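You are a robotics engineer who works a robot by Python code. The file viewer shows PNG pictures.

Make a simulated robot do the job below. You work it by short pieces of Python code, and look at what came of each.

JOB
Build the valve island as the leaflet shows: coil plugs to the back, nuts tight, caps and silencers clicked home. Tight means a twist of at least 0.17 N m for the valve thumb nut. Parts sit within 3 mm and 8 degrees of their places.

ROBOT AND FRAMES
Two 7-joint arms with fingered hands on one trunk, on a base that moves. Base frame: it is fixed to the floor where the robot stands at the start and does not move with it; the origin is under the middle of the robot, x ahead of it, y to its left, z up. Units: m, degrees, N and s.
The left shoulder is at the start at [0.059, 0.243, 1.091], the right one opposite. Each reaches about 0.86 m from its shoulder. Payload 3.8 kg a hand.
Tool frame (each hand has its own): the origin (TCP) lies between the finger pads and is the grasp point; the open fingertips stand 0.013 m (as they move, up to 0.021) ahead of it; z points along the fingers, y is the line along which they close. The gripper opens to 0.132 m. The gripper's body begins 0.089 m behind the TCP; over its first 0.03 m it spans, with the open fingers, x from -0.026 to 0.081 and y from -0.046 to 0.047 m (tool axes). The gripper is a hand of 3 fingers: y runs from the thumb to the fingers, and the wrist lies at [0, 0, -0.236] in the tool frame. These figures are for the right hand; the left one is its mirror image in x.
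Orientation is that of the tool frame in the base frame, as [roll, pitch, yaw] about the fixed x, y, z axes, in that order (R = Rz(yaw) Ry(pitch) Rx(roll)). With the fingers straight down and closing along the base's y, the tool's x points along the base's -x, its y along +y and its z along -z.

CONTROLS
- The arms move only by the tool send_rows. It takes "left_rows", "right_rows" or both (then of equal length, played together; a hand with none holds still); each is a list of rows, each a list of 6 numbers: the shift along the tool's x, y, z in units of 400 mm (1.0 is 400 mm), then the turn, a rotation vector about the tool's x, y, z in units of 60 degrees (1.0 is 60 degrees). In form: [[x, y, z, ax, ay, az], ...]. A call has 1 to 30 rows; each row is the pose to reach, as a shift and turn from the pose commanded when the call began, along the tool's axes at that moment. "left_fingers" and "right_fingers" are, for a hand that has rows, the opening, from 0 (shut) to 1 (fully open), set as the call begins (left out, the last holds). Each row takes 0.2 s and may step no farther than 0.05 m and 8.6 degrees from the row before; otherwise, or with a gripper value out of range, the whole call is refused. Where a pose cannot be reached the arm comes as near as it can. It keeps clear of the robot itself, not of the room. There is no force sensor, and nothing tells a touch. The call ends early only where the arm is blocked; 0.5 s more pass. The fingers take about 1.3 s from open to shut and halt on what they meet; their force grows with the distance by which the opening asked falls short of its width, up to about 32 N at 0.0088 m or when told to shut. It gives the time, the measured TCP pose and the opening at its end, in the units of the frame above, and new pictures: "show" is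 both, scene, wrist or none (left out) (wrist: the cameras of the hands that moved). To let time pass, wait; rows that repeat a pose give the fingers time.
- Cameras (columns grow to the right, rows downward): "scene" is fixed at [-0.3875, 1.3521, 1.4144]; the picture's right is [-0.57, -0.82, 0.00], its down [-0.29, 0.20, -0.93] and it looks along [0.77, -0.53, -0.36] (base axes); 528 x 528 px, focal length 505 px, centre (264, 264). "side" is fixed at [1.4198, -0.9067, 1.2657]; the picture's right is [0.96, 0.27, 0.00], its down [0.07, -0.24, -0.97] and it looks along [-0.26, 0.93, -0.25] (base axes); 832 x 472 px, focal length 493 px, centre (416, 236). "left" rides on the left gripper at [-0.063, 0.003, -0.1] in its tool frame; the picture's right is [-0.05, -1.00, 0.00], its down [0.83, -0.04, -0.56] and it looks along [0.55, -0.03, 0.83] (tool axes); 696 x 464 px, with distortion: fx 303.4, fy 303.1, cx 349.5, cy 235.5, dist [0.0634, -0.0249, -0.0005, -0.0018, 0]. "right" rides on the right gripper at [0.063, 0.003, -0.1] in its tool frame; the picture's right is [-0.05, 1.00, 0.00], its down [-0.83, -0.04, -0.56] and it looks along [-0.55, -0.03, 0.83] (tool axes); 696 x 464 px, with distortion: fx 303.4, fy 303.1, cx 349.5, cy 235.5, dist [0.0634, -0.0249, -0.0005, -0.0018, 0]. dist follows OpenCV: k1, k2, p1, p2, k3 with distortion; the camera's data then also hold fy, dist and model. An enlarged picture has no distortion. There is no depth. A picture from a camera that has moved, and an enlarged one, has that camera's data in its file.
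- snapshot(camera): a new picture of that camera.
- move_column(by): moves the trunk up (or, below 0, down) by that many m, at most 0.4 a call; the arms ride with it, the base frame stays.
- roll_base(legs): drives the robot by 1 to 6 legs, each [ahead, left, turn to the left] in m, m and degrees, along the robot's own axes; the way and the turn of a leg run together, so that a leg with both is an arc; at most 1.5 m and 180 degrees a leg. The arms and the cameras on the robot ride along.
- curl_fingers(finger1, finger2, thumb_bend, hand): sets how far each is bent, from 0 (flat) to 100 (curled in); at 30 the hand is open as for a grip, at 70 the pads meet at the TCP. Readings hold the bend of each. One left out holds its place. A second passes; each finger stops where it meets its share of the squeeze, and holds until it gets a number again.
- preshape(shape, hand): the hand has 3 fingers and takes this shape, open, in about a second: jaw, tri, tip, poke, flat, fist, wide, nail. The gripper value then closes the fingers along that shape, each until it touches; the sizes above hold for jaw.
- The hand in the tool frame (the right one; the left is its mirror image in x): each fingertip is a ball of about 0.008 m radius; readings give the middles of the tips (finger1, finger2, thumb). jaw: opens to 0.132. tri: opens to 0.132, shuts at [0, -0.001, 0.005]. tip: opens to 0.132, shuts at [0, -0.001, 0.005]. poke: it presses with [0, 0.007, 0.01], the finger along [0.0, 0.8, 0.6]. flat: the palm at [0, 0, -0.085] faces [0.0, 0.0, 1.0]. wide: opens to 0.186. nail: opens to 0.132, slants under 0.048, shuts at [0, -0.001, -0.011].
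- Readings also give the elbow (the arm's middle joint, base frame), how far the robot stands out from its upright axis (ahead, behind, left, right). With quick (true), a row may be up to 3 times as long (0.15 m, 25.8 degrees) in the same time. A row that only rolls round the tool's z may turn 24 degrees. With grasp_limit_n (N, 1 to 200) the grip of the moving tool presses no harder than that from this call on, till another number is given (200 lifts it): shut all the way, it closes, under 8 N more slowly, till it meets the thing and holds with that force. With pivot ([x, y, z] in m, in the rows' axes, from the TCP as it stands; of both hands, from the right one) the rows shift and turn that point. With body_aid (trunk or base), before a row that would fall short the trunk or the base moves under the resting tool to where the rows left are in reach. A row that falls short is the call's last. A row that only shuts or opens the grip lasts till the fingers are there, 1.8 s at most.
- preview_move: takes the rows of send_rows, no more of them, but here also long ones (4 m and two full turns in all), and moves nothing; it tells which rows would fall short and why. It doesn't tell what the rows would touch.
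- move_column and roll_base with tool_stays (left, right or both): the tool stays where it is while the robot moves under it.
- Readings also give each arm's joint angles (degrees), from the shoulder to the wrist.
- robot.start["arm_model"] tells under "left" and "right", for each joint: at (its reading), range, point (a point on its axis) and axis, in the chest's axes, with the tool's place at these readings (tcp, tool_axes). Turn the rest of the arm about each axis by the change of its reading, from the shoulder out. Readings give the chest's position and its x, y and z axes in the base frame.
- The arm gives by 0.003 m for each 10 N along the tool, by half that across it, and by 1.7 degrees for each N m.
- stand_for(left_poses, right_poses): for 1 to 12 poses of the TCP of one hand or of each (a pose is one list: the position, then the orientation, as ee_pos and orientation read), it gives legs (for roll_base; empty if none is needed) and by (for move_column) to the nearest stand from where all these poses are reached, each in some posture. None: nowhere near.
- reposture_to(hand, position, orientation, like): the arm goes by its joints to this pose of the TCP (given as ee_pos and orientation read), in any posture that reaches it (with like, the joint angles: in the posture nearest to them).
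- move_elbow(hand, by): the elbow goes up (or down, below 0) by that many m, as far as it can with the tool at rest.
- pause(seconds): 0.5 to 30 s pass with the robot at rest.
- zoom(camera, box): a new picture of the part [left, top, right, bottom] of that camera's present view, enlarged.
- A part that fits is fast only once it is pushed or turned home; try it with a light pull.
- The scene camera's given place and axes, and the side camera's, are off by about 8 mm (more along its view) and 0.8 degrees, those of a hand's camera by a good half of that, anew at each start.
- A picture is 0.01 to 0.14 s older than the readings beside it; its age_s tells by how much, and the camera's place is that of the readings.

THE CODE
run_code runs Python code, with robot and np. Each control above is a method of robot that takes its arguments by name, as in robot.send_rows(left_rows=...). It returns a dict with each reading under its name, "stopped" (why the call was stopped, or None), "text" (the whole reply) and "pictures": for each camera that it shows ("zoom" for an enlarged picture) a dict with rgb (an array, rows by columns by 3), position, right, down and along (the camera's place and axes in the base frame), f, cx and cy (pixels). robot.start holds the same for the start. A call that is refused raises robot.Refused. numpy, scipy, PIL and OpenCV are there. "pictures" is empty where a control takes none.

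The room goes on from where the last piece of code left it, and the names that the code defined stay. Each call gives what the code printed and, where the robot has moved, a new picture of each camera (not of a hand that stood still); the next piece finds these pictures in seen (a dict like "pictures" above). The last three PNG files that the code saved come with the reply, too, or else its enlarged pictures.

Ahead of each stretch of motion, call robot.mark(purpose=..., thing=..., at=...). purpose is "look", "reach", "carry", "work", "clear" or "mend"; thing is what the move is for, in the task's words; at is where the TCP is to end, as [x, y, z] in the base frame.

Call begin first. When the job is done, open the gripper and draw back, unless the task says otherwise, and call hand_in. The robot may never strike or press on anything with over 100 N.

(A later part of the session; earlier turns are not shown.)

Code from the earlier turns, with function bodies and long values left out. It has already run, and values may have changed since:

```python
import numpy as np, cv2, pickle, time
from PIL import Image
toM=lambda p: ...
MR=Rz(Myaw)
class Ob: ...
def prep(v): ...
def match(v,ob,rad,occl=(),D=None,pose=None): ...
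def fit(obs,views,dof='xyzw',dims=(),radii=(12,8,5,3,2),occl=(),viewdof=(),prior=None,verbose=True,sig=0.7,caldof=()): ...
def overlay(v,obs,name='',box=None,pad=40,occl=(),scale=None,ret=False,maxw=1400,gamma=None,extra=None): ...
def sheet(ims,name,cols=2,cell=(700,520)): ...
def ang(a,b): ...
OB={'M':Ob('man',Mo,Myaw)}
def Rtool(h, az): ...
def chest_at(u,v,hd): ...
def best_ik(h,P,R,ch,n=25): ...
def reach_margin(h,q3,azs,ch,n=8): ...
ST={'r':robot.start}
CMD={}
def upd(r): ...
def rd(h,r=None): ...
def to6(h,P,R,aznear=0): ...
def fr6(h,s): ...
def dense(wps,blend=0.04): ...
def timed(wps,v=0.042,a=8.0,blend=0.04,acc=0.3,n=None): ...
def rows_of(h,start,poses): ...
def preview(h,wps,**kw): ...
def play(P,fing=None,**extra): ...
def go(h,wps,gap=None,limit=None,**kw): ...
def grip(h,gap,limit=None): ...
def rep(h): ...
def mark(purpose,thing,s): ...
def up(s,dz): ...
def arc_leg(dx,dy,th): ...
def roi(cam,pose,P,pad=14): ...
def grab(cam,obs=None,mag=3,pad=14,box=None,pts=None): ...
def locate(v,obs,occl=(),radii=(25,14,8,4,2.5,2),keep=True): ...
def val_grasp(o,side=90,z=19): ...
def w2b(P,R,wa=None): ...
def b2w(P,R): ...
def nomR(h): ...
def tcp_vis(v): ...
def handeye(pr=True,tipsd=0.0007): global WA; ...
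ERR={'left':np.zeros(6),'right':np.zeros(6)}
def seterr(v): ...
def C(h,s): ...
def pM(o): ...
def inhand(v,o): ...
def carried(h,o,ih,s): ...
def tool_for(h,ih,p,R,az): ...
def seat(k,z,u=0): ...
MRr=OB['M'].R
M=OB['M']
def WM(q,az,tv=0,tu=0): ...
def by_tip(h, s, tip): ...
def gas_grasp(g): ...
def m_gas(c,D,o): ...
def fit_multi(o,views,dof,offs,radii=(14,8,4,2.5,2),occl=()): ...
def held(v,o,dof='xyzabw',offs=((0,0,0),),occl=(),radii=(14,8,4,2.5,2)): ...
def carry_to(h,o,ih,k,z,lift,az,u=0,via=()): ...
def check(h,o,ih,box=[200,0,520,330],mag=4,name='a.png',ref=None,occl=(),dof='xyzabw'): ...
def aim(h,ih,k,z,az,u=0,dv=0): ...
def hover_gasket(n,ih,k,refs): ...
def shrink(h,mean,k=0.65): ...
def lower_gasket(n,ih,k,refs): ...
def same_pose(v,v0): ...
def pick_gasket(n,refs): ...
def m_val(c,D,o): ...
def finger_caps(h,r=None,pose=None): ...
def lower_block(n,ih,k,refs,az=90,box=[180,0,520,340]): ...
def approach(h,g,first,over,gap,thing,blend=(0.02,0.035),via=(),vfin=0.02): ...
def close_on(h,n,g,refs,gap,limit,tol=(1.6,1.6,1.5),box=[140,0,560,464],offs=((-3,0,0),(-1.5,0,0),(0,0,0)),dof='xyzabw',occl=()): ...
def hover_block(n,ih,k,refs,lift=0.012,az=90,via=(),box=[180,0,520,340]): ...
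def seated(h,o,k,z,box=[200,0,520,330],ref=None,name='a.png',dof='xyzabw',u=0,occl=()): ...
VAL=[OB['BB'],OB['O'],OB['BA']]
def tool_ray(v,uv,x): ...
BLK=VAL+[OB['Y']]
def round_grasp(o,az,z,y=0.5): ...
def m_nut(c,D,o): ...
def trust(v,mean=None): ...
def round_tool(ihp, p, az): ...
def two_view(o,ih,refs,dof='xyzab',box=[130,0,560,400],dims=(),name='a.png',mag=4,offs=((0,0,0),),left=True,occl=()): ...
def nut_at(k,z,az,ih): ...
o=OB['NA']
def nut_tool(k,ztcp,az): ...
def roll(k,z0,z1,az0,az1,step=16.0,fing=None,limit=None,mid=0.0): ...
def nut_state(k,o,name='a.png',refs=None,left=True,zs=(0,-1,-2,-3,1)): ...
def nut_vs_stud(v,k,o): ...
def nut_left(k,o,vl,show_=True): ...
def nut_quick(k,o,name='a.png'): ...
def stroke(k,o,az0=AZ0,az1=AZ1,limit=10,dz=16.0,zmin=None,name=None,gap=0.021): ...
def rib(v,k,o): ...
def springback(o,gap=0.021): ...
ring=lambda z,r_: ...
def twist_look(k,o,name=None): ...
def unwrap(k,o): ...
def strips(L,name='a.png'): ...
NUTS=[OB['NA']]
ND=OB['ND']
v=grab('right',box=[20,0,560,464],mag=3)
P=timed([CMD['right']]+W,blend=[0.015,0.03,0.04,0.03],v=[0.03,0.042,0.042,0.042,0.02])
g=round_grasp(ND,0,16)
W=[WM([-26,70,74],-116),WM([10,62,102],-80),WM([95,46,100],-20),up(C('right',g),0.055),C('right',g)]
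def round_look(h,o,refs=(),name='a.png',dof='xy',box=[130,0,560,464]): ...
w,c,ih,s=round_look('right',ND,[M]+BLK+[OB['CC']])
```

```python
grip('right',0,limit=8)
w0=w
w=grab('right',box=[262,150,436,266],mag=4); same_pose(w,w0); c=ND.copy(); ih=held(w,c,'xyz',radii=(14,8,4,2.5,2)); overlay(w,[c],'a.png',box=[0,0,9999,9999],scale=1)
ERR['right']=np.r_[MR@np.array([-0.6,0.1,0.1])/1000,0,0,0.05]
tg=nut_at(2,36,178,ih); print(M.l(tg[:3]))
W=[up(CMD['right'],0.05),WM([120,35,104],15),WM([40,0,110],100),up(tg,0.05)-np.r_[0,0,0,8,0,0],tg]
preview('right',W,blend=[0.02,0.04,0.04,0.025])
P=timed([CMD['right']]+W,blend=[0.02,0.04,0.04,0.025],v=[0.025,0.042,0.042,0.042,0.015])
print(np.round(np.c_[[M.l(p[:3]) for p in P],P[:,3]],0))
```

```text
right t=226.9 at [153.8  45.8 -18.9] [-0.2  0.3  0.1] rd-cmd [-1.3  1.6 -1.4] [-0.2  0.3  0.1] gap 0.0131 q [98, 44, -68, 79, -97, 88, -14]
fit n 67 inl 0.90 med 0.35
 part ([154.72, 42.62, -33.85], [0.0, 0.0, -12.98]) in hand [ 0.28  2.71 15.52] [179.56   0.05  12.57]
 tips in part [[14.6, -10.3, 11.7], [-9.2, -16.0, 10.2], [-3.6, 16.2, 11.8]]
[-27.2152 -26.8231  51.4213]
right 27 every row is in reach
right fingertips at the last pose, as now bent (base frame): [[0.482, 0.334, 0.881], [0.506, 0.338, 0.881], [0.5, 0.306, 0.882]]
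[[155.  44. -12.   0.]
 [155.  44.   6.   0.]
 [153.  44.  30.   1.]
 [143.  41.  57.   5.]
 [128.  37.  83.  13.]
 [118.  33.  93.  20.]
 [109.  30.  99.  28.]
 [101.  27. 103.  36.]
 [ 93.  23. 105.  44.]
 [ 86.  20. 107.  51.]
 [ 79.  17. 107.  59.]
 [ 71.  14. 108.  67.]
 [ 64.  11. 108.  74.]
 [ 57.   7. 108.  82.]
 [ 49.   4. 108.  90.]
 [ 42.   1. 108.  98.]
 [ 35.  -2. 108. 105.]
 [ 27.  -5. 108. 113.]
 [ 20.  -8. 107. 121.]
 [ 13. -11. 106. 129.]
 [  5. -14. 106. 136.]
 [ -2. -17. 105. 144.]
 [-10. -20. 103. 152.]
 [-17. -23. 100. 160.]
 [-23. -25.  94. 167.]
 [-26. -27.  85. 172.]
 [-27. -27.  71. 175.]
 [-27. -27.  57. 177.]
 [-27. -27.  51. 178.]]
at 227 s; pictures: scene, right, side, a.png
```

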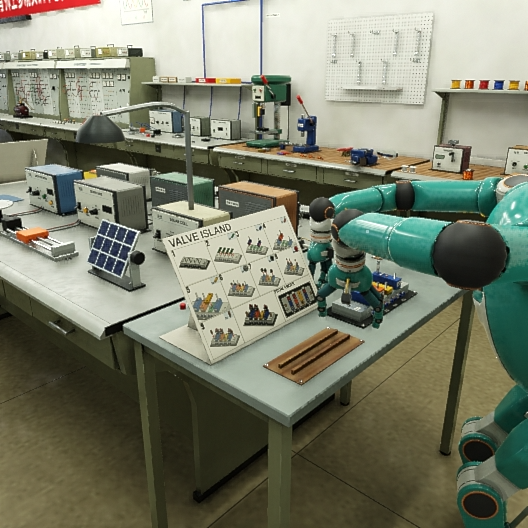

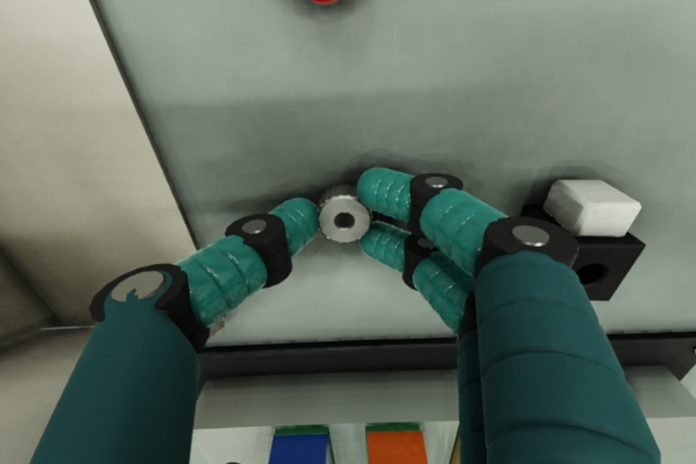

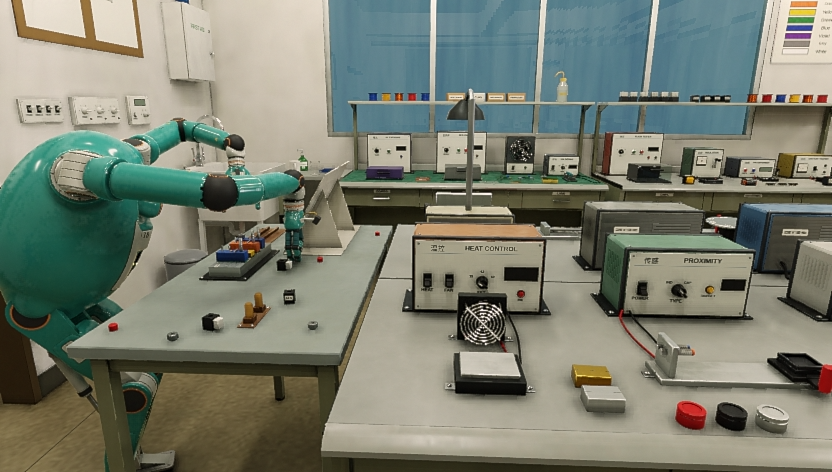

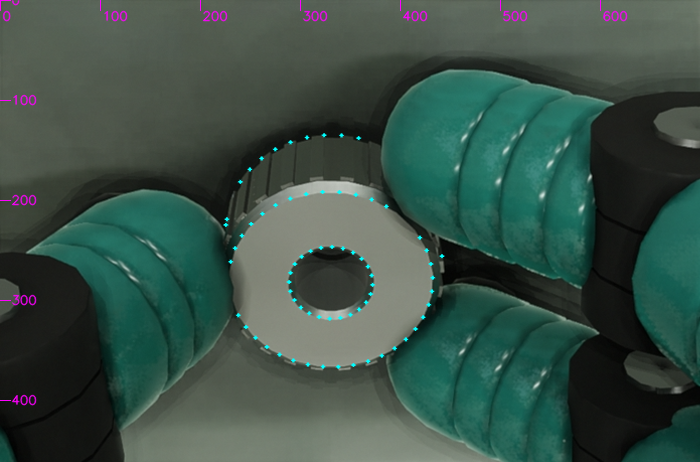

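```python
mark('carry','thumb nut',tg)
go('right',W,blend=[0.02,0.04,0.04,0.025],v=[0.025,0.042,0.042,0.042,0.015])
o=ND; ih=(ih[0],ih[1])
v,ih=two_view(o,ih,BLK,dof='xyzab',occl=NUTS)
```

```text
right t=233.1 at [-28.6 -28.7  51.3] [177.7  -0.2  -0.2] rd-cmd [-1.4 -1.7 -0.4] [-0.3 -0.2 -0.2] gap 0.0123 q [94, 57, -59, 128, -90, 98, -157]
fit n 482 inl 0.96 med 0.29 {}
 view shift (M, mm) [-0.63 -0.65 -0.29] rot [-0.02 -0.04  0.06] sd [0.04 0.04 0.03]
 tcp(vis) [-28.03 -28.47  52.18] [177.74  -0.23  -0.16] err [-0.84 -1.5   0.41] [-0.26 -0.23 -0.11]
fit n 64 inl 0.94 med 0.45
 right only ([-28.16, -25.43, 36.49], [-0.14, 0.47, 165.11])
fit n 674 inl 0.96 med 0.23 {}
 view shift (M, mm) [-0.26 -0.76  0.91] rot [-0.01  0.05  0.03] sd [0.11 0.08 0.12]
fit n 77 inl 0.78 med 0.42 {}
 part ([-27.51, -25.59, 35.78], [0.29, 1.61, 165.12]) in hand [-0.4   2.83 16.04] tips z [np.float64(12.1), np.float64(10.7), np.float64(12.1)]
at 233 s; pictures: scene, right, side, a.png
```

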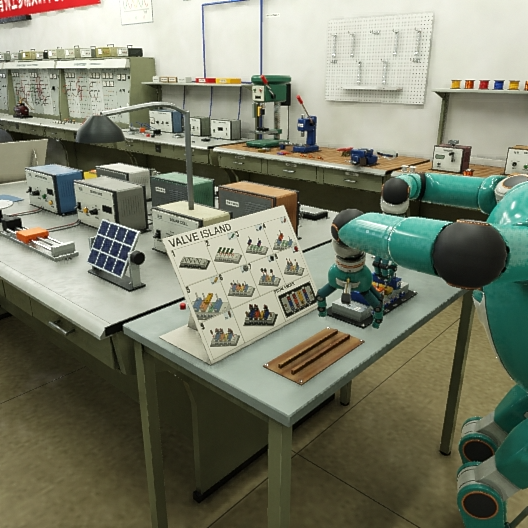

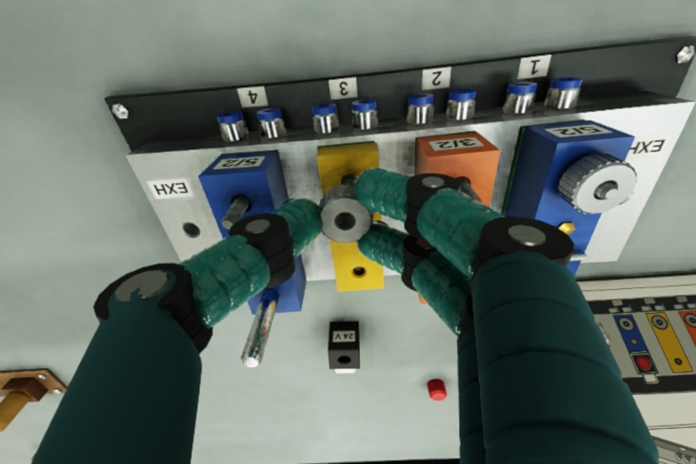

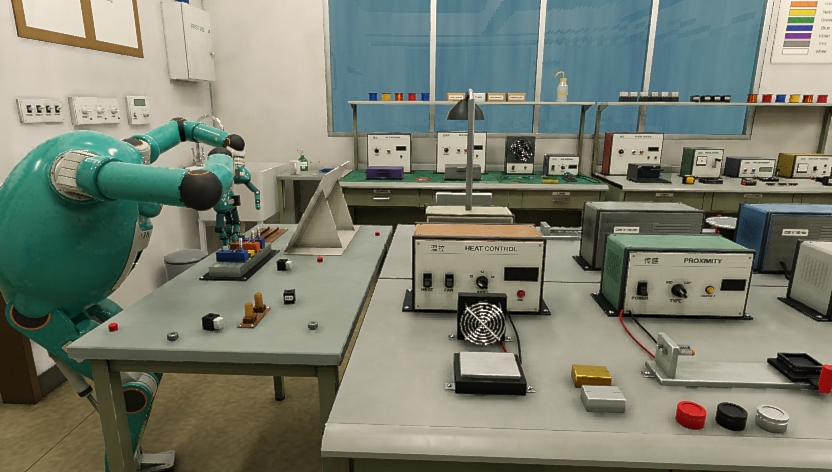

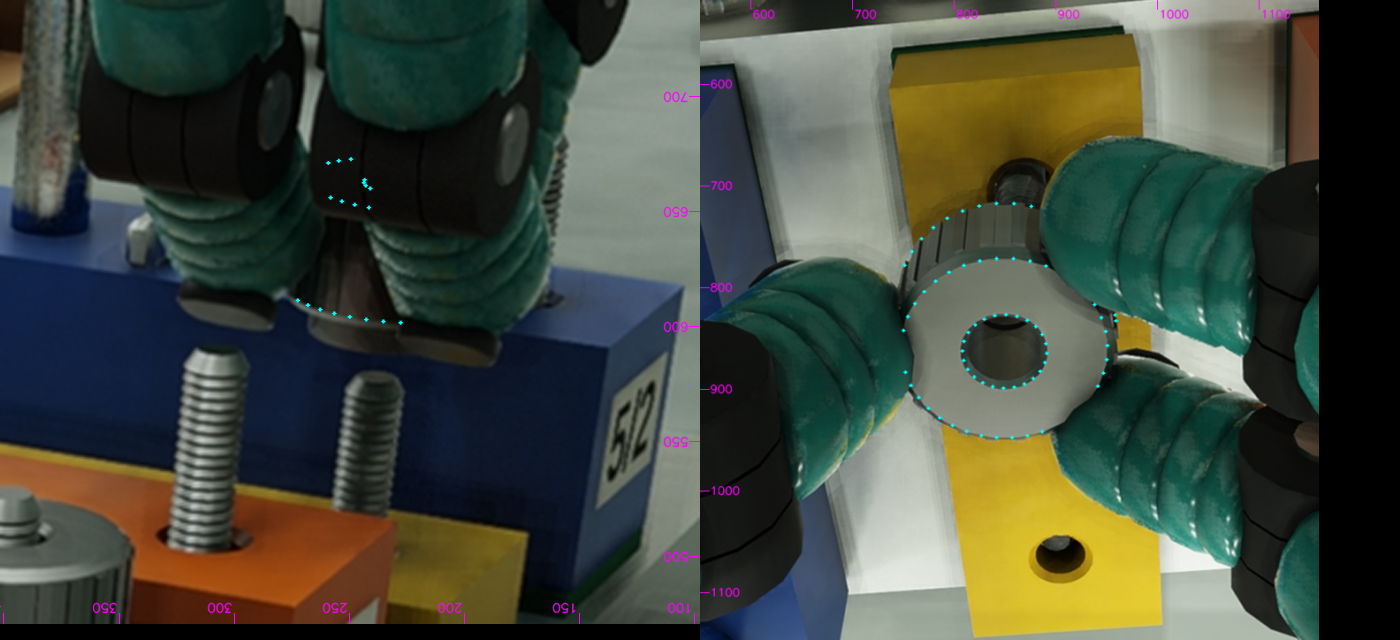

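```python
o.p=M.w([-28.1,-25.45,36.45]); o.R=MRr.copy(); ih=inhand(v,o); print(ih[0]*1000)
a=nut_at(2,33.2,180,ih); b=nut_at(2,18.4,180,ih)
mark('carry','thumb nut',b)
go('right',[a,b],v=[0.003,0.006],blend=0.001); ST['az']=180
o.p=seat(2,18.7,-28)
vv=nut_quick(2,o,None)
e,rb=twist_look(2,o,'a.png')
```

```text
[ 0.1899  2.9408 15.3713]
right t=234.7 at [-27.6 -27.4  32.9] [180.1   0.3  -0.1] rd-cmd [-0.6 -1.8 -0.8] [-0.2  0.1 -0.2] gap 0.0135 q [92, 57, -60, 128, -93, 97, -160]
 nut z (np.float64(18.68), np.float64(-0.02)) tips [[0.0117, 0.0153, 0.004], [-0.0121, 0.0142, 0.0054], [0.0003, -0.014, 0.0038]]
 az 180 err [-1.03 -1.36  0.82] [-0.13  0.19 -0.28] rd az -0.17 nut z 18.59 ribs ['world 3.7 hand 9.1 amp 10', 'world 2.7 hand 8.1 amp 11'] tips [[0.0117, 0.0153, 0.004], [-0.0121, 0.0142, 0.0054], [0.0003, -0.014, 0.0038]]
at 235 s; pictures: scene, right, side, a.png
```

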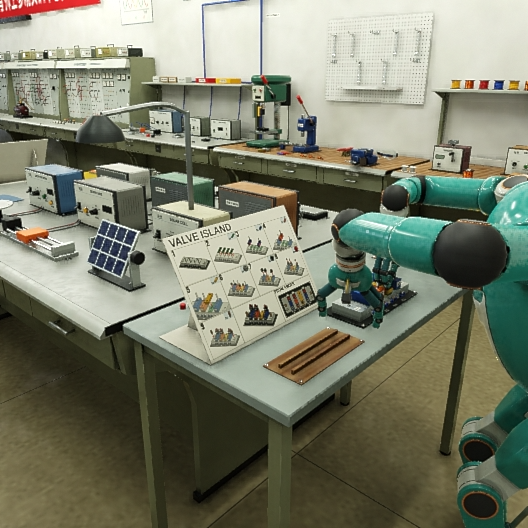

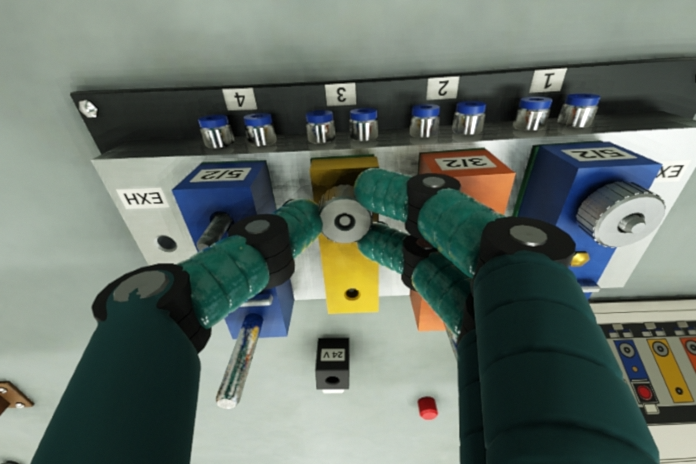

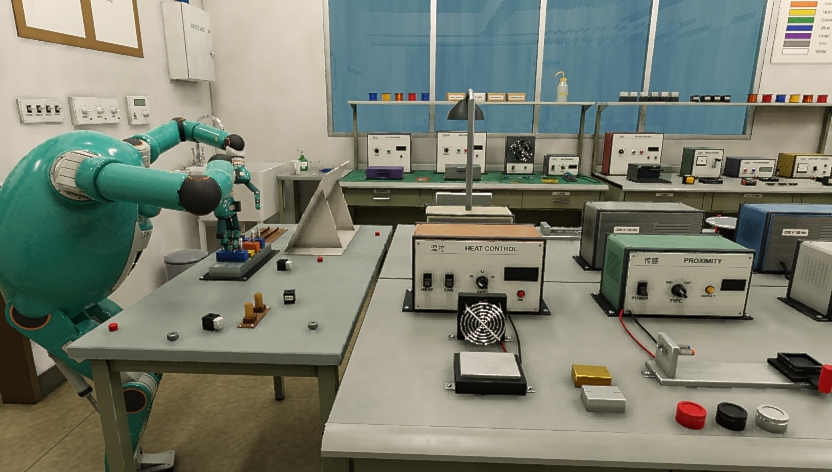

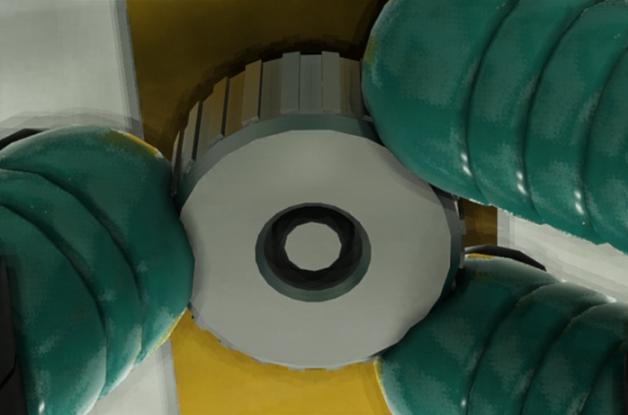

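```python
ERR['right']=np.r_[MR@np.array([-0.95,-1.3,0.5])/1000,ERR['right'][3:]]
PIV=np.array([0.0003,0.0028,0])
zc=M.l(CMD['right'][:3]+ERR['right'][:3])[2]; print(zc)
mark('work','thumb nut',nut_tool(2,zc-0.9,-143))
roll(2,zc,zc-0.9,180,-143,step=20,limit=10); ST['az']=-143
o.p=seat(2,17.7,-28)
e,rb=twist_look(2,o,'a.png')
```

```text
33.85778230400759
right t=238.9 at [-27.4 -26.3  32.3] [-143.3    0.4   -0. ] rd-cmd [-2.3 -1.4 -0.5] [-0.6  0.1 -0.2] gap 0.0125 q [90, 56, -57, 128, -94, 98, 163]
 az -143 err [-0.88 -1.77  0.58] [-0.29  0.29 -0.17] rd az -0.57 nut z 17.84 ribs ['world 11.4 hand 10.0 amp 50', 'world 12.6 hand 11.1 amp 21'] tips [[0.0117, 0.0153, 0.004], [-0.0127, 0.0157, 0.0054], [0.0003, -0.014, 0.0038]]
at 239 s; pictures: scene, right, side, a.png
```

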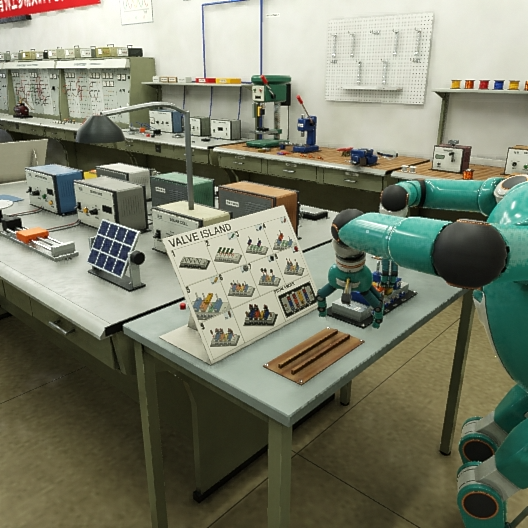

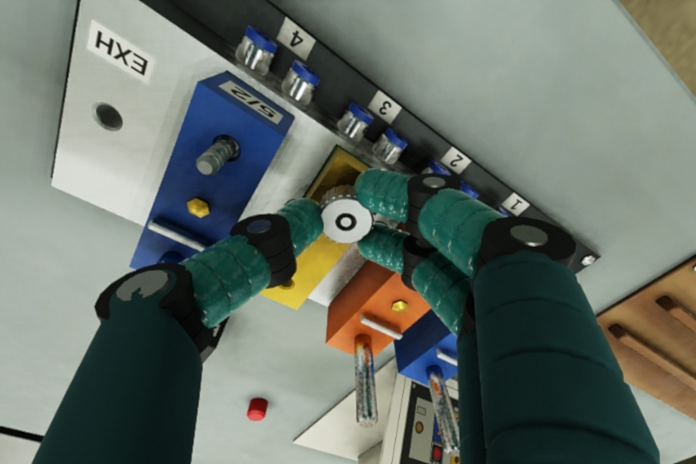

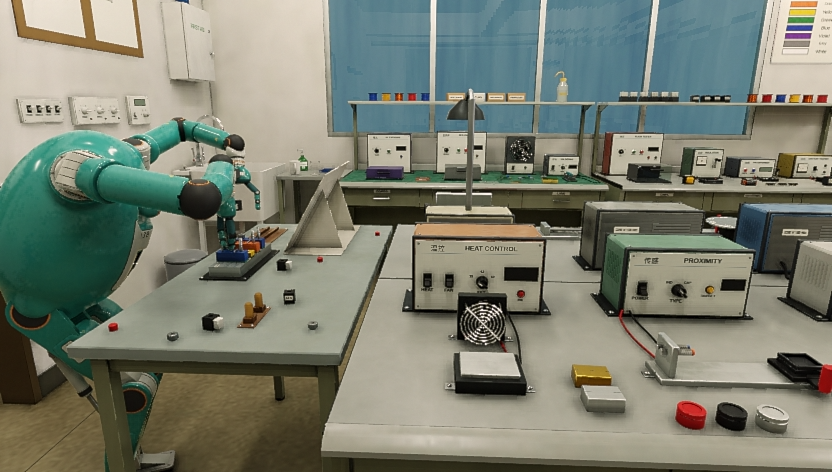

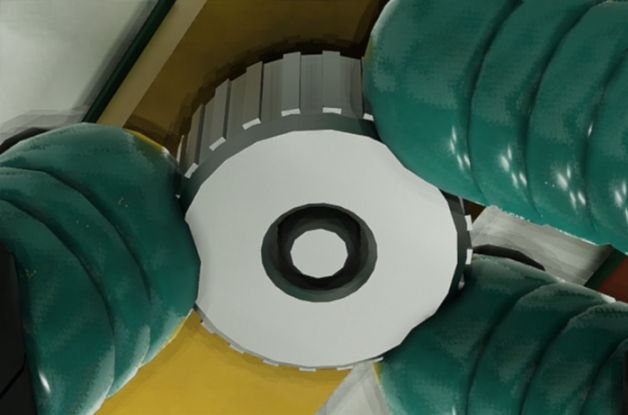

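```python
ERR['right']=np.r_[MR@np.array([-0.9,-1.5,0.5])/1000,ERR['right'][3:]]
PIV=np.array([0.0004,0.0014,0])
def stroke2(k,o,az0,az1,limit=10,dz=15.6,zmin=None,gap=0.021,name=None):
    z=pM(o)[0][2]; zmin=(44.3 if k!=2 else 30.3) if zmin is None else zmin
    cur=M.l(CMD['right'][:3]+ERR['right'][:3])[2]; zs=max(z+dz,zmin); ze=max(zs-(az0-az1)/360,zmin)
    mark('work','thumb nut',nut_tool(k,ze,az1))
    roll(k,cur,zs,ST['az'],az0,step=22,fing=gap,mid=0.5); ST['az']=az0
    if ST['r'].get('stopped'): return None
    e,rb=twist_look(k,o)
    ERR['right'][:3]=0.5*ERR['right'][:3]+0.5*e[:3]
    roll(k,zs,ze,az0,az1,step=20,fing=0,limit=limit); ST['az']=az1
    o.p=seat(k,max(pM(o)[0][2]-(az0-az1)/360,28.5 if k!=2 else 14.5),-28)
    return twist_look(k,o,name)
stroke2(2,o,183,-143,gap=0.019,name='a.png')
```

```text
right t=242.6 at [-27.6 -25.   32.1] [183.4   0.1   0. ] rd-cmd [-1.  -1.  -1.2] [ 0.1 -0.1 -0.1] gap 0.0205 q [95, 58, -63, 127, -92, 94, -163]
 az 183 err [-1.18 -0.2  -0.53] [ 0.08 -0.09 -0.1 ] rd az 0.13 nut z 17.78 ribs ['world 5.0 hand 10.3 amp 7', 'world 4.3 hand 9.6 amp 9'] tips [[0.0121, 0.0168, 0.0045], [-0.0121, 0.0166, 0.0055], [0.0001, -0.0188, 0.004]]
right t=246.8 at [-27.2 -25.1  32. ] [-142.9    0.1    0.3] rd-cmd [-1.5 -0.9 -0.9] [-0.2 -0.1  0.2] gap 0.0138 q [91, 56, -58, 127, -93, 98, 163]
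 az -143 err [-1.59 -0.16 -0.45] [ 0.32 -0.13  0.17] rd az -0.17 nut z 16.92 ribs ['world 13.8 hand 14.3 amp 49', 'world 13.3 hand 13.8 amp 23'] tips [[0.0119, 0.0123, 0.0051], [-0.0121, 0.0121, 0.0054], [-0.0004, -0.0161, 0.0037]]
at 247 s; pictures: scene, side, a.png
```

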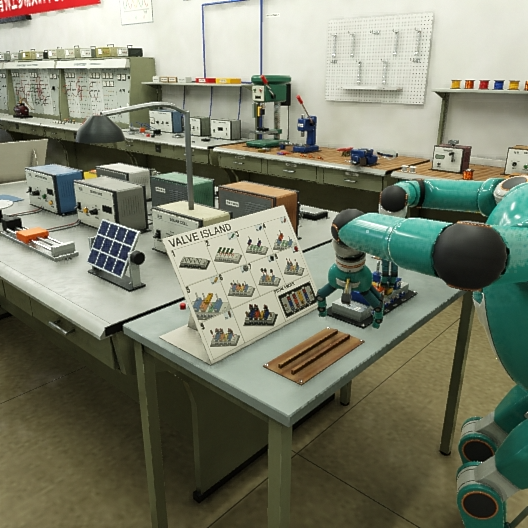

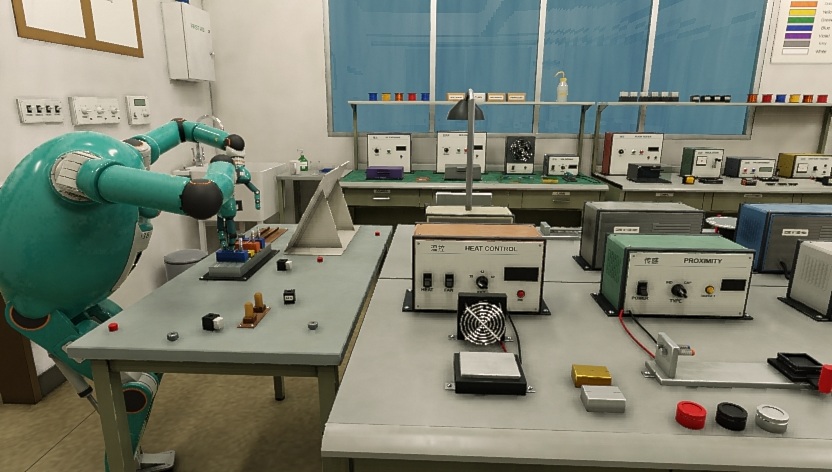

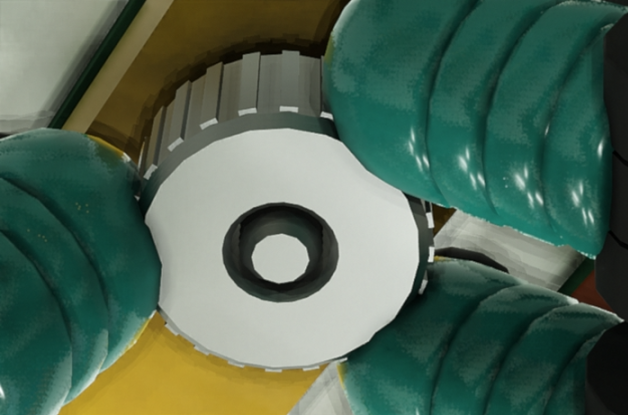

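```python
ERR['right'][:3]=MR@np.array([-1.3,-0.3,-0.3])/1000
for i in range(2):
    r=stroke2(2,o,183,-143,gap=0.019,name='a.png')
    if r is None or ST['r'].get('stopped'): break
    ERR['right'][:3]=0.5*ERR['right'][:3]+0.5*r[0][:3]
```

```text
right t=250.5 at [-28.5 -25.5  31.1] [183.3   0.3   0.2] rd-cmd [-2.3 -0.3 -2. ] [0.  0.  0.1] gap 0.0167 q [95, 58, -63, 128, -92, 94, -163]
 az 183 err [-1.6  -0.54 -0.64] [-0.1  -0.01  0.01] rd az 0.03 nut z 16.94 ribs ['world 1.7 hand 5.6 amp 10', 'world 1.4 hand 5.3 amp 7'] tips [[0.0119, 0.015, 0.005], [-0.0123, 0.0151, 0.0057], [0.0003, -0.0172, 0.0045]]
right t=254.8 at [-26.1 -26.   31.3] [-142.9    0.2   -0.1] rd-cmd [-0.8 -1.4 -1.1] [-0.2 -0.  -0.2] gap 0.0136 q [91, 56, -58, 127, -94, 98, 163]
 az -143 err [-1.37 -0.98 -0.68] [-0.2   0.02 -0.19] rd az -0.17 nut z 16.21 ribs ['world 12.3 hand 12.3 amp 49', 'world 13.4 hand 13.4 amp 27'] tips [[0.0119, 0.0132, 0.0047], [-0.0117, 0.0128, 0.0052], [0.0002, -0.0153, 0.0039]]
right t=258.5 at [-26.2 -24.8  30.8] [183.4   0.5   0. ] rd-cmd [-0.1  0.  -1.9] [ 0.1  0.3 -0.1] gap 0.0198 q [94, 58, -62, 128, -92, 94, -164]
 az 183 err [-1.05  0.5  -0.  ] [-0.28  0.28 -0.05] rd az 0.13 nut z 16.13 ribs ['world 6.0 hand 11.0 amp 3', 'world 3.7 hand 8.7 amp 12'] tips [[0.0114, 0.0166, 0.0051], [-0.012, 0.0177, 0.005], [0.0003, -0.0191, 0.0037]]
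right t=262.7 at [-26.  -24.3  30.2] [-143.1    0.4   -0. ] rd-cmd [-0.5  0.6 -1.3] [-0.4  0.1 -0.2] gap 0.0113 q [90, 56, -58, 127, -94, 99, 163]
 az -143 err [-0.18  0.02 -0.39] [-0.02 -0.02 -0.25] rd az -0.37 nut z 15.22 ribs ['world 3.2 hand 3.1 amp 51', 'world 2.4 hand 2.3 amp 24'] tips [[0.0119, 0.0154, 0.0054], [-0.0116, 0.012, 0.0051], [0.0004, -0.0142, 0.004]]
at 263 s; pictures: scene, side, a.png
```

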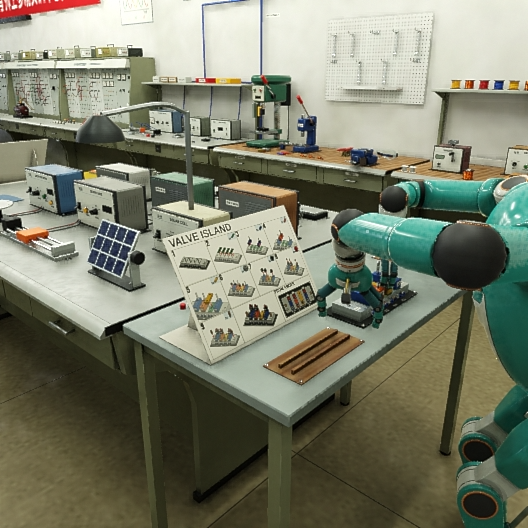

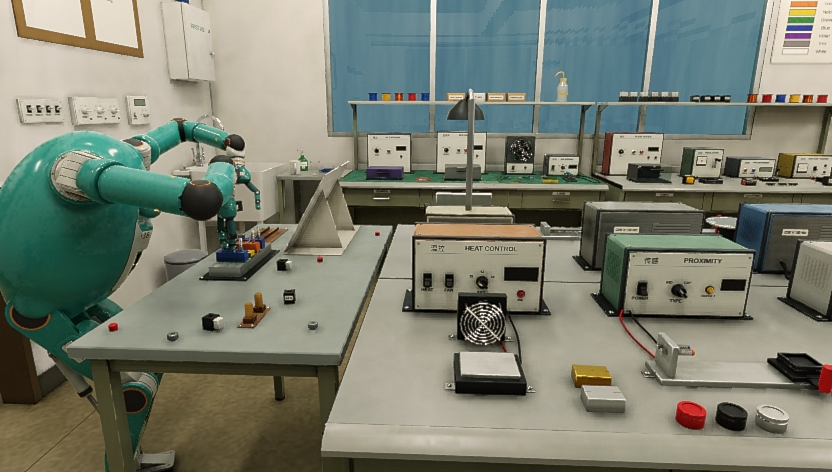

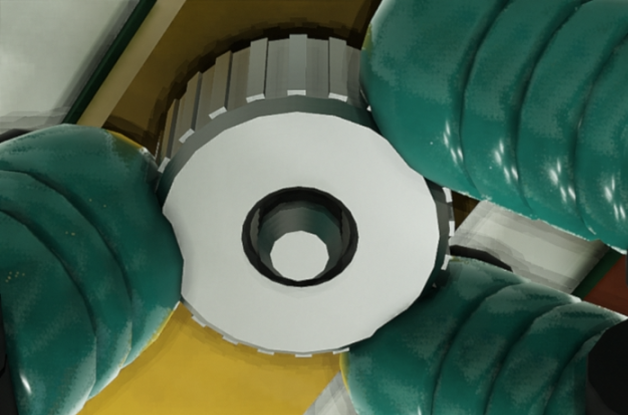

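```python
def ribph(k,o):
    v=grab('right',box=[130,0,560,400],mag=3); trust(v)
    fit([M]+BLK,[v],'',viewdof=[0],radii=(14,8,4,2.5,2,2),occl=[o],verbose=False)
    s=to6('right',*tcp_vis(v),CMD['right'][3]); e=s-CMD['right']
    w=grab('right',box=[290,170,400,247],mag=6); same_pose(w,v); z=nut_vs_stud(w,k,o)[0]
    c=o.copy(); c.o=dict(skip=('ns','nb')); fit([c],[w],'xy',radii=(10,6,3,2),verbose=False)
    d=(w.pose()[0]-c.p)@MRr; a0=np.degrees(np.arctan2(d[1],d[0]))
    th=np.radians(a0+np.arange(-6,39,0.25)); zz=np.linspace(12.4,6,14)
    P=c.p+np.stack([10.75*np.cos(th)[None]+0*zz[:,None],10.75*np.sin(th)[None]+0*zz[:,None],zz[:,None]+0*th[None]],-1)@MRr.T/1000
    uv=w.proj(P).astype(np.float32); g=cv2.remap(w.img,uv[...,0],uv[...,1],cv2.INTER_LINEAR).astype(np.float32).mean((0,2))
    g=np.log(g+5); g=g-np.polyval(np.polyfit(th,g,2),th)
    th2=np.radians(np.arange(-180,180,0.25)); zz=np.linspace(14.5,5,40)
    P=c.p+np.stack([10.75*np.cos(th2)[None]+0*zz[:,None],10.75*np.sin(th2)[None]+0*zz[:,None],zz[:,None]+0*th2[None]],-1)@MRr.T/1000
    uv=w.proj(P).astype(np.float32); im=cv2.remap(w.img,uv[...,0],uv[...,1],cv2.INTER_LINEAR)
    print(' az',round(s[3],2),'err',np.round(e[:3]@MR*1000,2),np.round(e[3:],2),'nut z',z,'tips',w.tips.tolist())
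    return dict(g=g,az=s[3],a0=a0,e=e,im=im,w=w,z=z)
def slip(a,b):   # shift of the ribs relative to the hand between two looks (deg, mod 15)
    n=len(a['g']); best=[]
    for s in range(-30,31):
        x,y=(a['g'][s:],b['g'][:n-s]) if s>=0 else (a['g'][:n+s],b['g'][-s:])
        best.append(np.corrcoef(x,y)[0,1])
    i=int(np.argmax(best)); return -(i-30)*0.25,round(best[i],2)
def hstrips(L,name='a.png'):
    ims=[]
    for x in L:
        i0=int((x['a0']+180)*4); idx=np.arange(i0-100,i0+220)%1440
        y=x['im'][:,idx].astype(np.float32); y=np.clip(255*(y/np.percentile(y,97))**0.7,0,255).astype(np.uint8); y=cv2.resize(y,None,fx=3,fy=2,interpolation=cv2.INTER_CUBIC)
        for d in range(0,320,20): cv2.line(y,(d*3,0),(d*3,8),(255,0,0),1)
        ims.append(y)
    big=np.zeros((460,960,3),np.uint8); t=L[-1]['w'].img[:460,:960]; big[:t.shape[0],:t.shape[1]]=t
    Image.fromarray(np.vstack(ims+[big])).save(name)
ERR['right'][:3]=MR@np.array([-0.7,0.0,-0.3])/1000
k=2; cur=M.l(CMD['right'][:3]+ERR['right'][:3])[2]
mark('work','thumb nut',nut_tool(k,30.2,-60))
roll(k,cur,30.5,ST['az'],183,step=22,fing=0.019,mid=0.5); ST['az']=183
e,rb=twist_look(k,o); ERR['right'][:3]=0.5*ERR['right'][:3]+0.5*e[:3]
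rem=(pM(o)[0][2]-14.5)*360; print('left',rem)
az1=float(np.round(183-max(rem-45,60)))
roll(k,30.5,30.2,183,az1,step=20,fing=0,limit=20); ST['az']=az1
o.p=seat(k,14.65,-28); L=[ribph(k,o)]; hstrips(L)
```

```text
right t=266.5 at [-27.1 -25.   29.5] [183.4   0.1   0. ] rd-cmd [-0.3  0.5 -1.6] [ 0.1 -0.1 -0.1] gap 0.0184 q [94, 58, -63, 127, -92, 94, -163]
 az 183 err [-0.6   0.08 -0.23] [ 0.08 -0.07 -0.14] rd az 0.13 nut z 15.23 ribs ['world 10.7 hand 14.8 amp 11', 'world 10.1 hand 14.2 amp 12'] tips [[0.0118, 0.0182, 0.0061], [-0.0112, 0.0173, 0.0045], [0.0002, -0.0185, 0.004]]
left 262.8000000000002
right t=269.5 at [-26.6 -21.2  28.7] [-35.2   0.3   0.1] rd-cmd [ 0.3  1.6 -2.1] [-0.5  0.  -0. ] gap 0.0109 q [91, 56, -59, 127, -94, 97, 55]
 az -34.78 err [-0.64  0.78 -0.86] [-0.04  0.08  0.08] nut z 14.67 tips [[0.0121, 0.0134, 0.005], [-0.0116, 0.0119, 0.0048], [0.0005, -0.0142, 0.0038]]
at 269 s; pictures: scene, right, side, a.png
```

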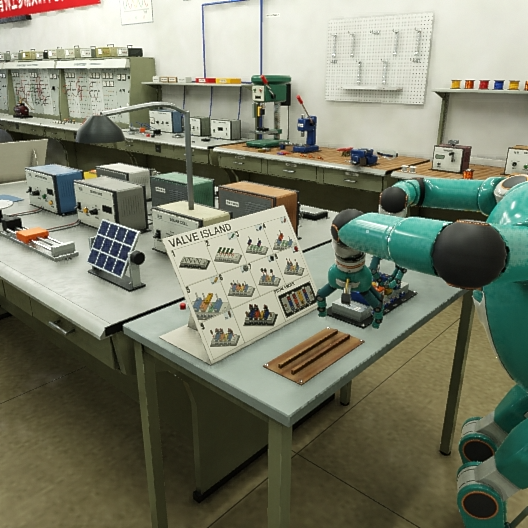

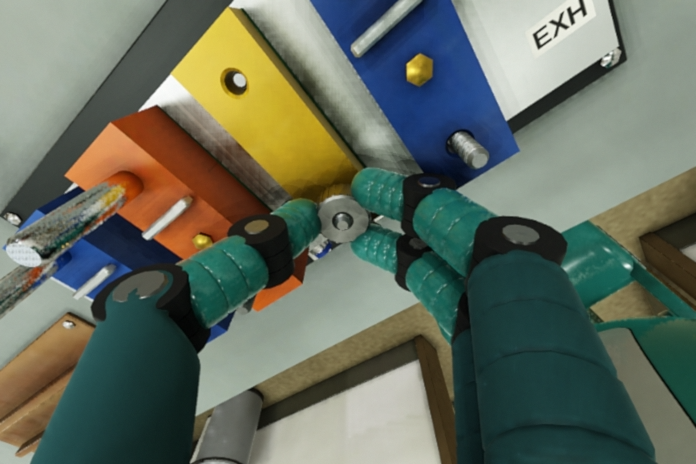

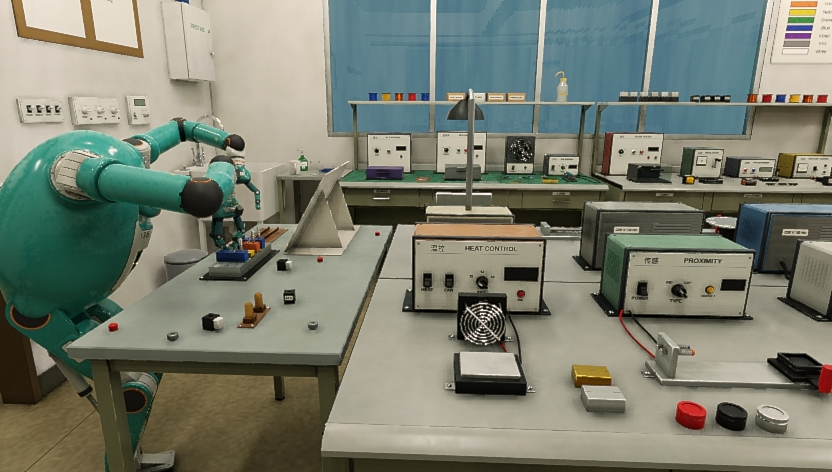

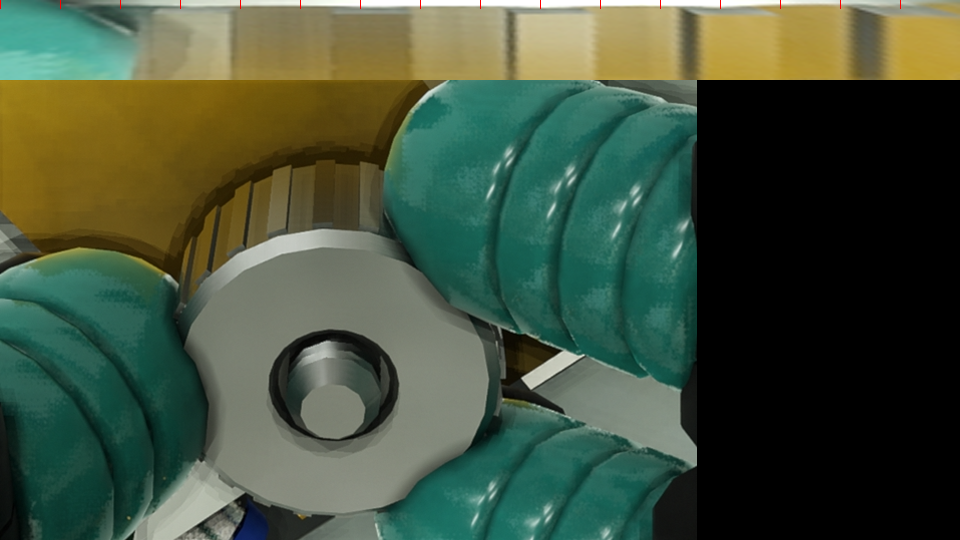

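```python
def finish(k,o,L,zc,n=4,d=22.5,azmin=-143):
    for i in range(n):
        az1=max(ST['az']-d,azmin)
        if ST['az']-az1<3: break
        mark('work','thumb nut',nut_tool(k,zc,az1))
        roll(k,zc,zc,ST['az'],az1,step=12); ST['az']=az1
        L.append(ribph(k,o)); s=slip(L[-2],L[-1]); print('  slip',s)
        if L[-1]['e'][3]>0.5 or abs(s[0])>2: break
    hstrips(L)
finish(2,o,L,30.2)
```

```text
right t=270.5 at [-26.1 -22.8  28. ] [-57.4   0.2   0.2] rd-cmd [ 0.3  0.3 -2.8] [-0.2 -0.   0.1] gap 0.0108 q [91, 56, -59, 127, -94, 98, 77]
 az -56.73 err [-0.21  0.76 -0.87] [0.51 0.11 0.15] nut z 14.61 tips [[0.0121, 0.0134, 0.005], [-0.0116, 0.0119, 0.0048], [0.0005, -0.0142, 0.0038]]
  slip (-7.5, np.float64(0.1))
at 270 s; pictures: scene, right, side, a.png
```

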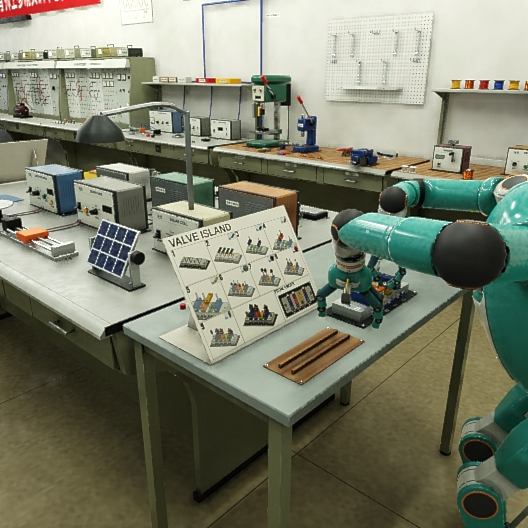

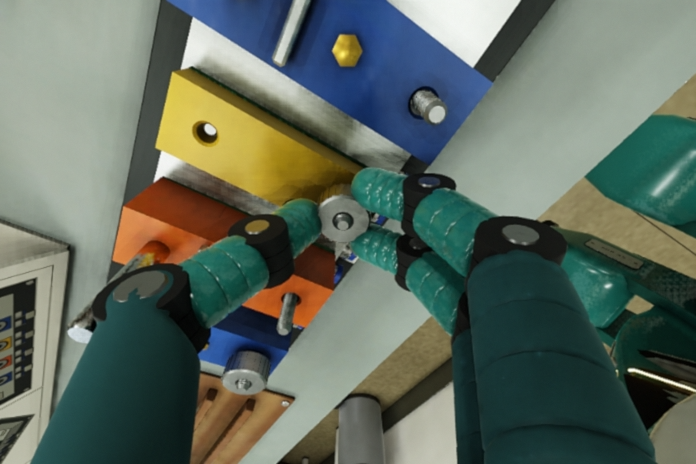

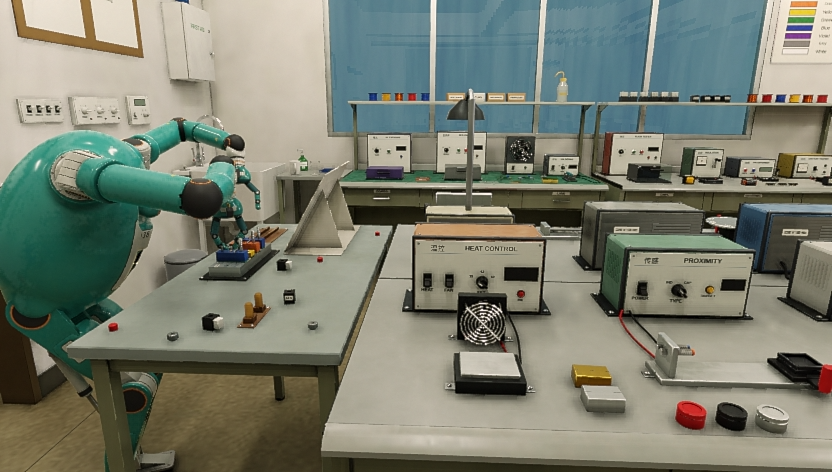

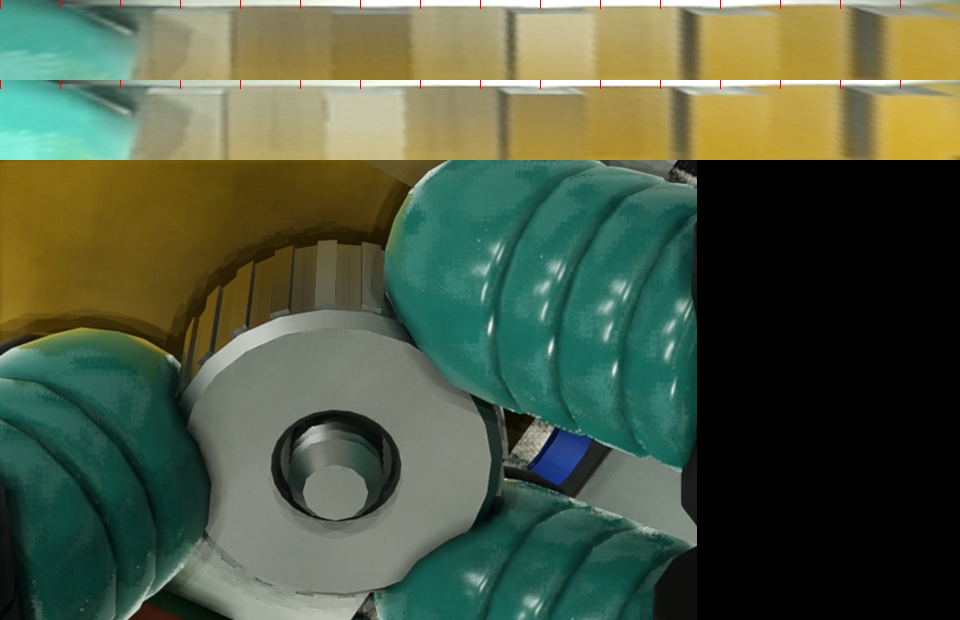

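```python
from scipy.ndimage import gaussian_filter1d
def ribsig(x):
    i0=int(round((x['a0']+180)*4)); idx=np.arange(i0-16,i0+170)%1440
    g=np.log(x['im'][12:36][:,idx].astype(np.float32).mean(0)+8); d=np.linalg.norm(gaussian_filter1d(g,1.5,axis=0,order=1),axis=1)
    d=np.sqrt(d); return d-gaussian_filter1d(d,15)
def slip(a,b):
    A,B=ribsig(a),ribsig(b); n=len(A); best=[]
    for s in range(-30,31):
        x,y=(A[s:],B[:n-s]) if s>=0 else (A[:n+s],B[-s:])
        best.append(np.corrcoef(x,y)[0,1])
    i=int(np.argmax(best)); return -(i-30)*0.25,round(float(best[i]),2)
print(slip(L[0],L[1]))
def finish(k,o,L,zc,n=4,d=20,azmin=-143):
    for i in range(n):
        az1=max(ST['az']-d,azmin)
        if ST['az']-az1<3: break
        mark('work','thumb nut',nut_tool(k,zc,az1))
        roll(k,zc,zc,ST['az'],az1,step=12); ST['az']=az1
        L.append(ribph(k,o)); s=slip(L[-2],L[-1]); print('  slip',s)
        if L[-1]['e'][3]>0.75 or abs(s[0])>2: break
    hstrips(L)
finish(2,o,L,30.2)
```

```text
(-0.5, 0.89)
right t=271.6 at [-25.7 -23.3  27.9] [-77.8   0.4  -0. ] rd-cmd [ 0.4  0.2 -2.9] [-0.6  0.2 -0.1] gap 0.0108 q [90, 55, -58, 127, -94, 98, 97]
 az -77.34 err [-0.1   0.68 -0.94] [-0.1   0.26 -0.11] nut z 14.58 tips [[0.0121, 0.0134, 0.005], [-0.0116, 0.0119, 0.0048], [0.0005, -0.0142, 0.0038]]
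  slip (0.5, 0.89)
right t=272.7 at [-26.  -23.6  29. ] [-97.6   0.1   0. ] rd-cmd [-0.1  0.4 -1.8] [-0.4 -0.1 -0.1] gap 0.0108 q [91, 56, -58, 127, -94, 98, 117]
 az -97.35 err [ 0.14  0.38 -0.95] [-0.11 -0.12 -0.16] nut z 14.52 tips [[0.0121, 0.0134, 0.005], [-0.0116, 0.0119, 0.0048], [0.0005, -0.0142, 0.0038]]
  slip (0.5, 0.86)
right t=273.8 at [-24.9 -23.5  29. ] [-117.4    0.5    0.2] rd-cmd [ 1.   1.  -1.8] [-0.2  0.2  0.1] gap 0.011 q [90, 56, -58, 127, -94, 98, 137]
 az -116.72 err [ 0.13 -0.05 -1.04] [ 0.52  0.27 -0.01] nut z 14.62 tips [[0.0127, 0.0126, 0.0043], [-0.0116, 0.0119, 0.0048], [0.0005, -0.0142, 0.0038]]
  slip (1.0, 0.85)
right t=274.9 at [-27.3 -24.9  29. ] [-137.2    0.3    0.1] rd-cmd [-1.2  0.1 -1.8] [ 0.   0.  -0.1] gap 0.0106 q [90, 56, -57, 128, -94, 99, 157]
 az -136.53 err [-0.26 -0.3  -1.1 ] [ 0.71  0.08 -0.28] nut z 14.49 tips [[0.0127, 0.0126, 0.0043], [-0.0116, 0.0119, 0.0048], [0.0005, -0.0142, 0.0038]]
  slip (4.0, 0.9)
at 275 s; pictures: scene, right, side, a.png
```

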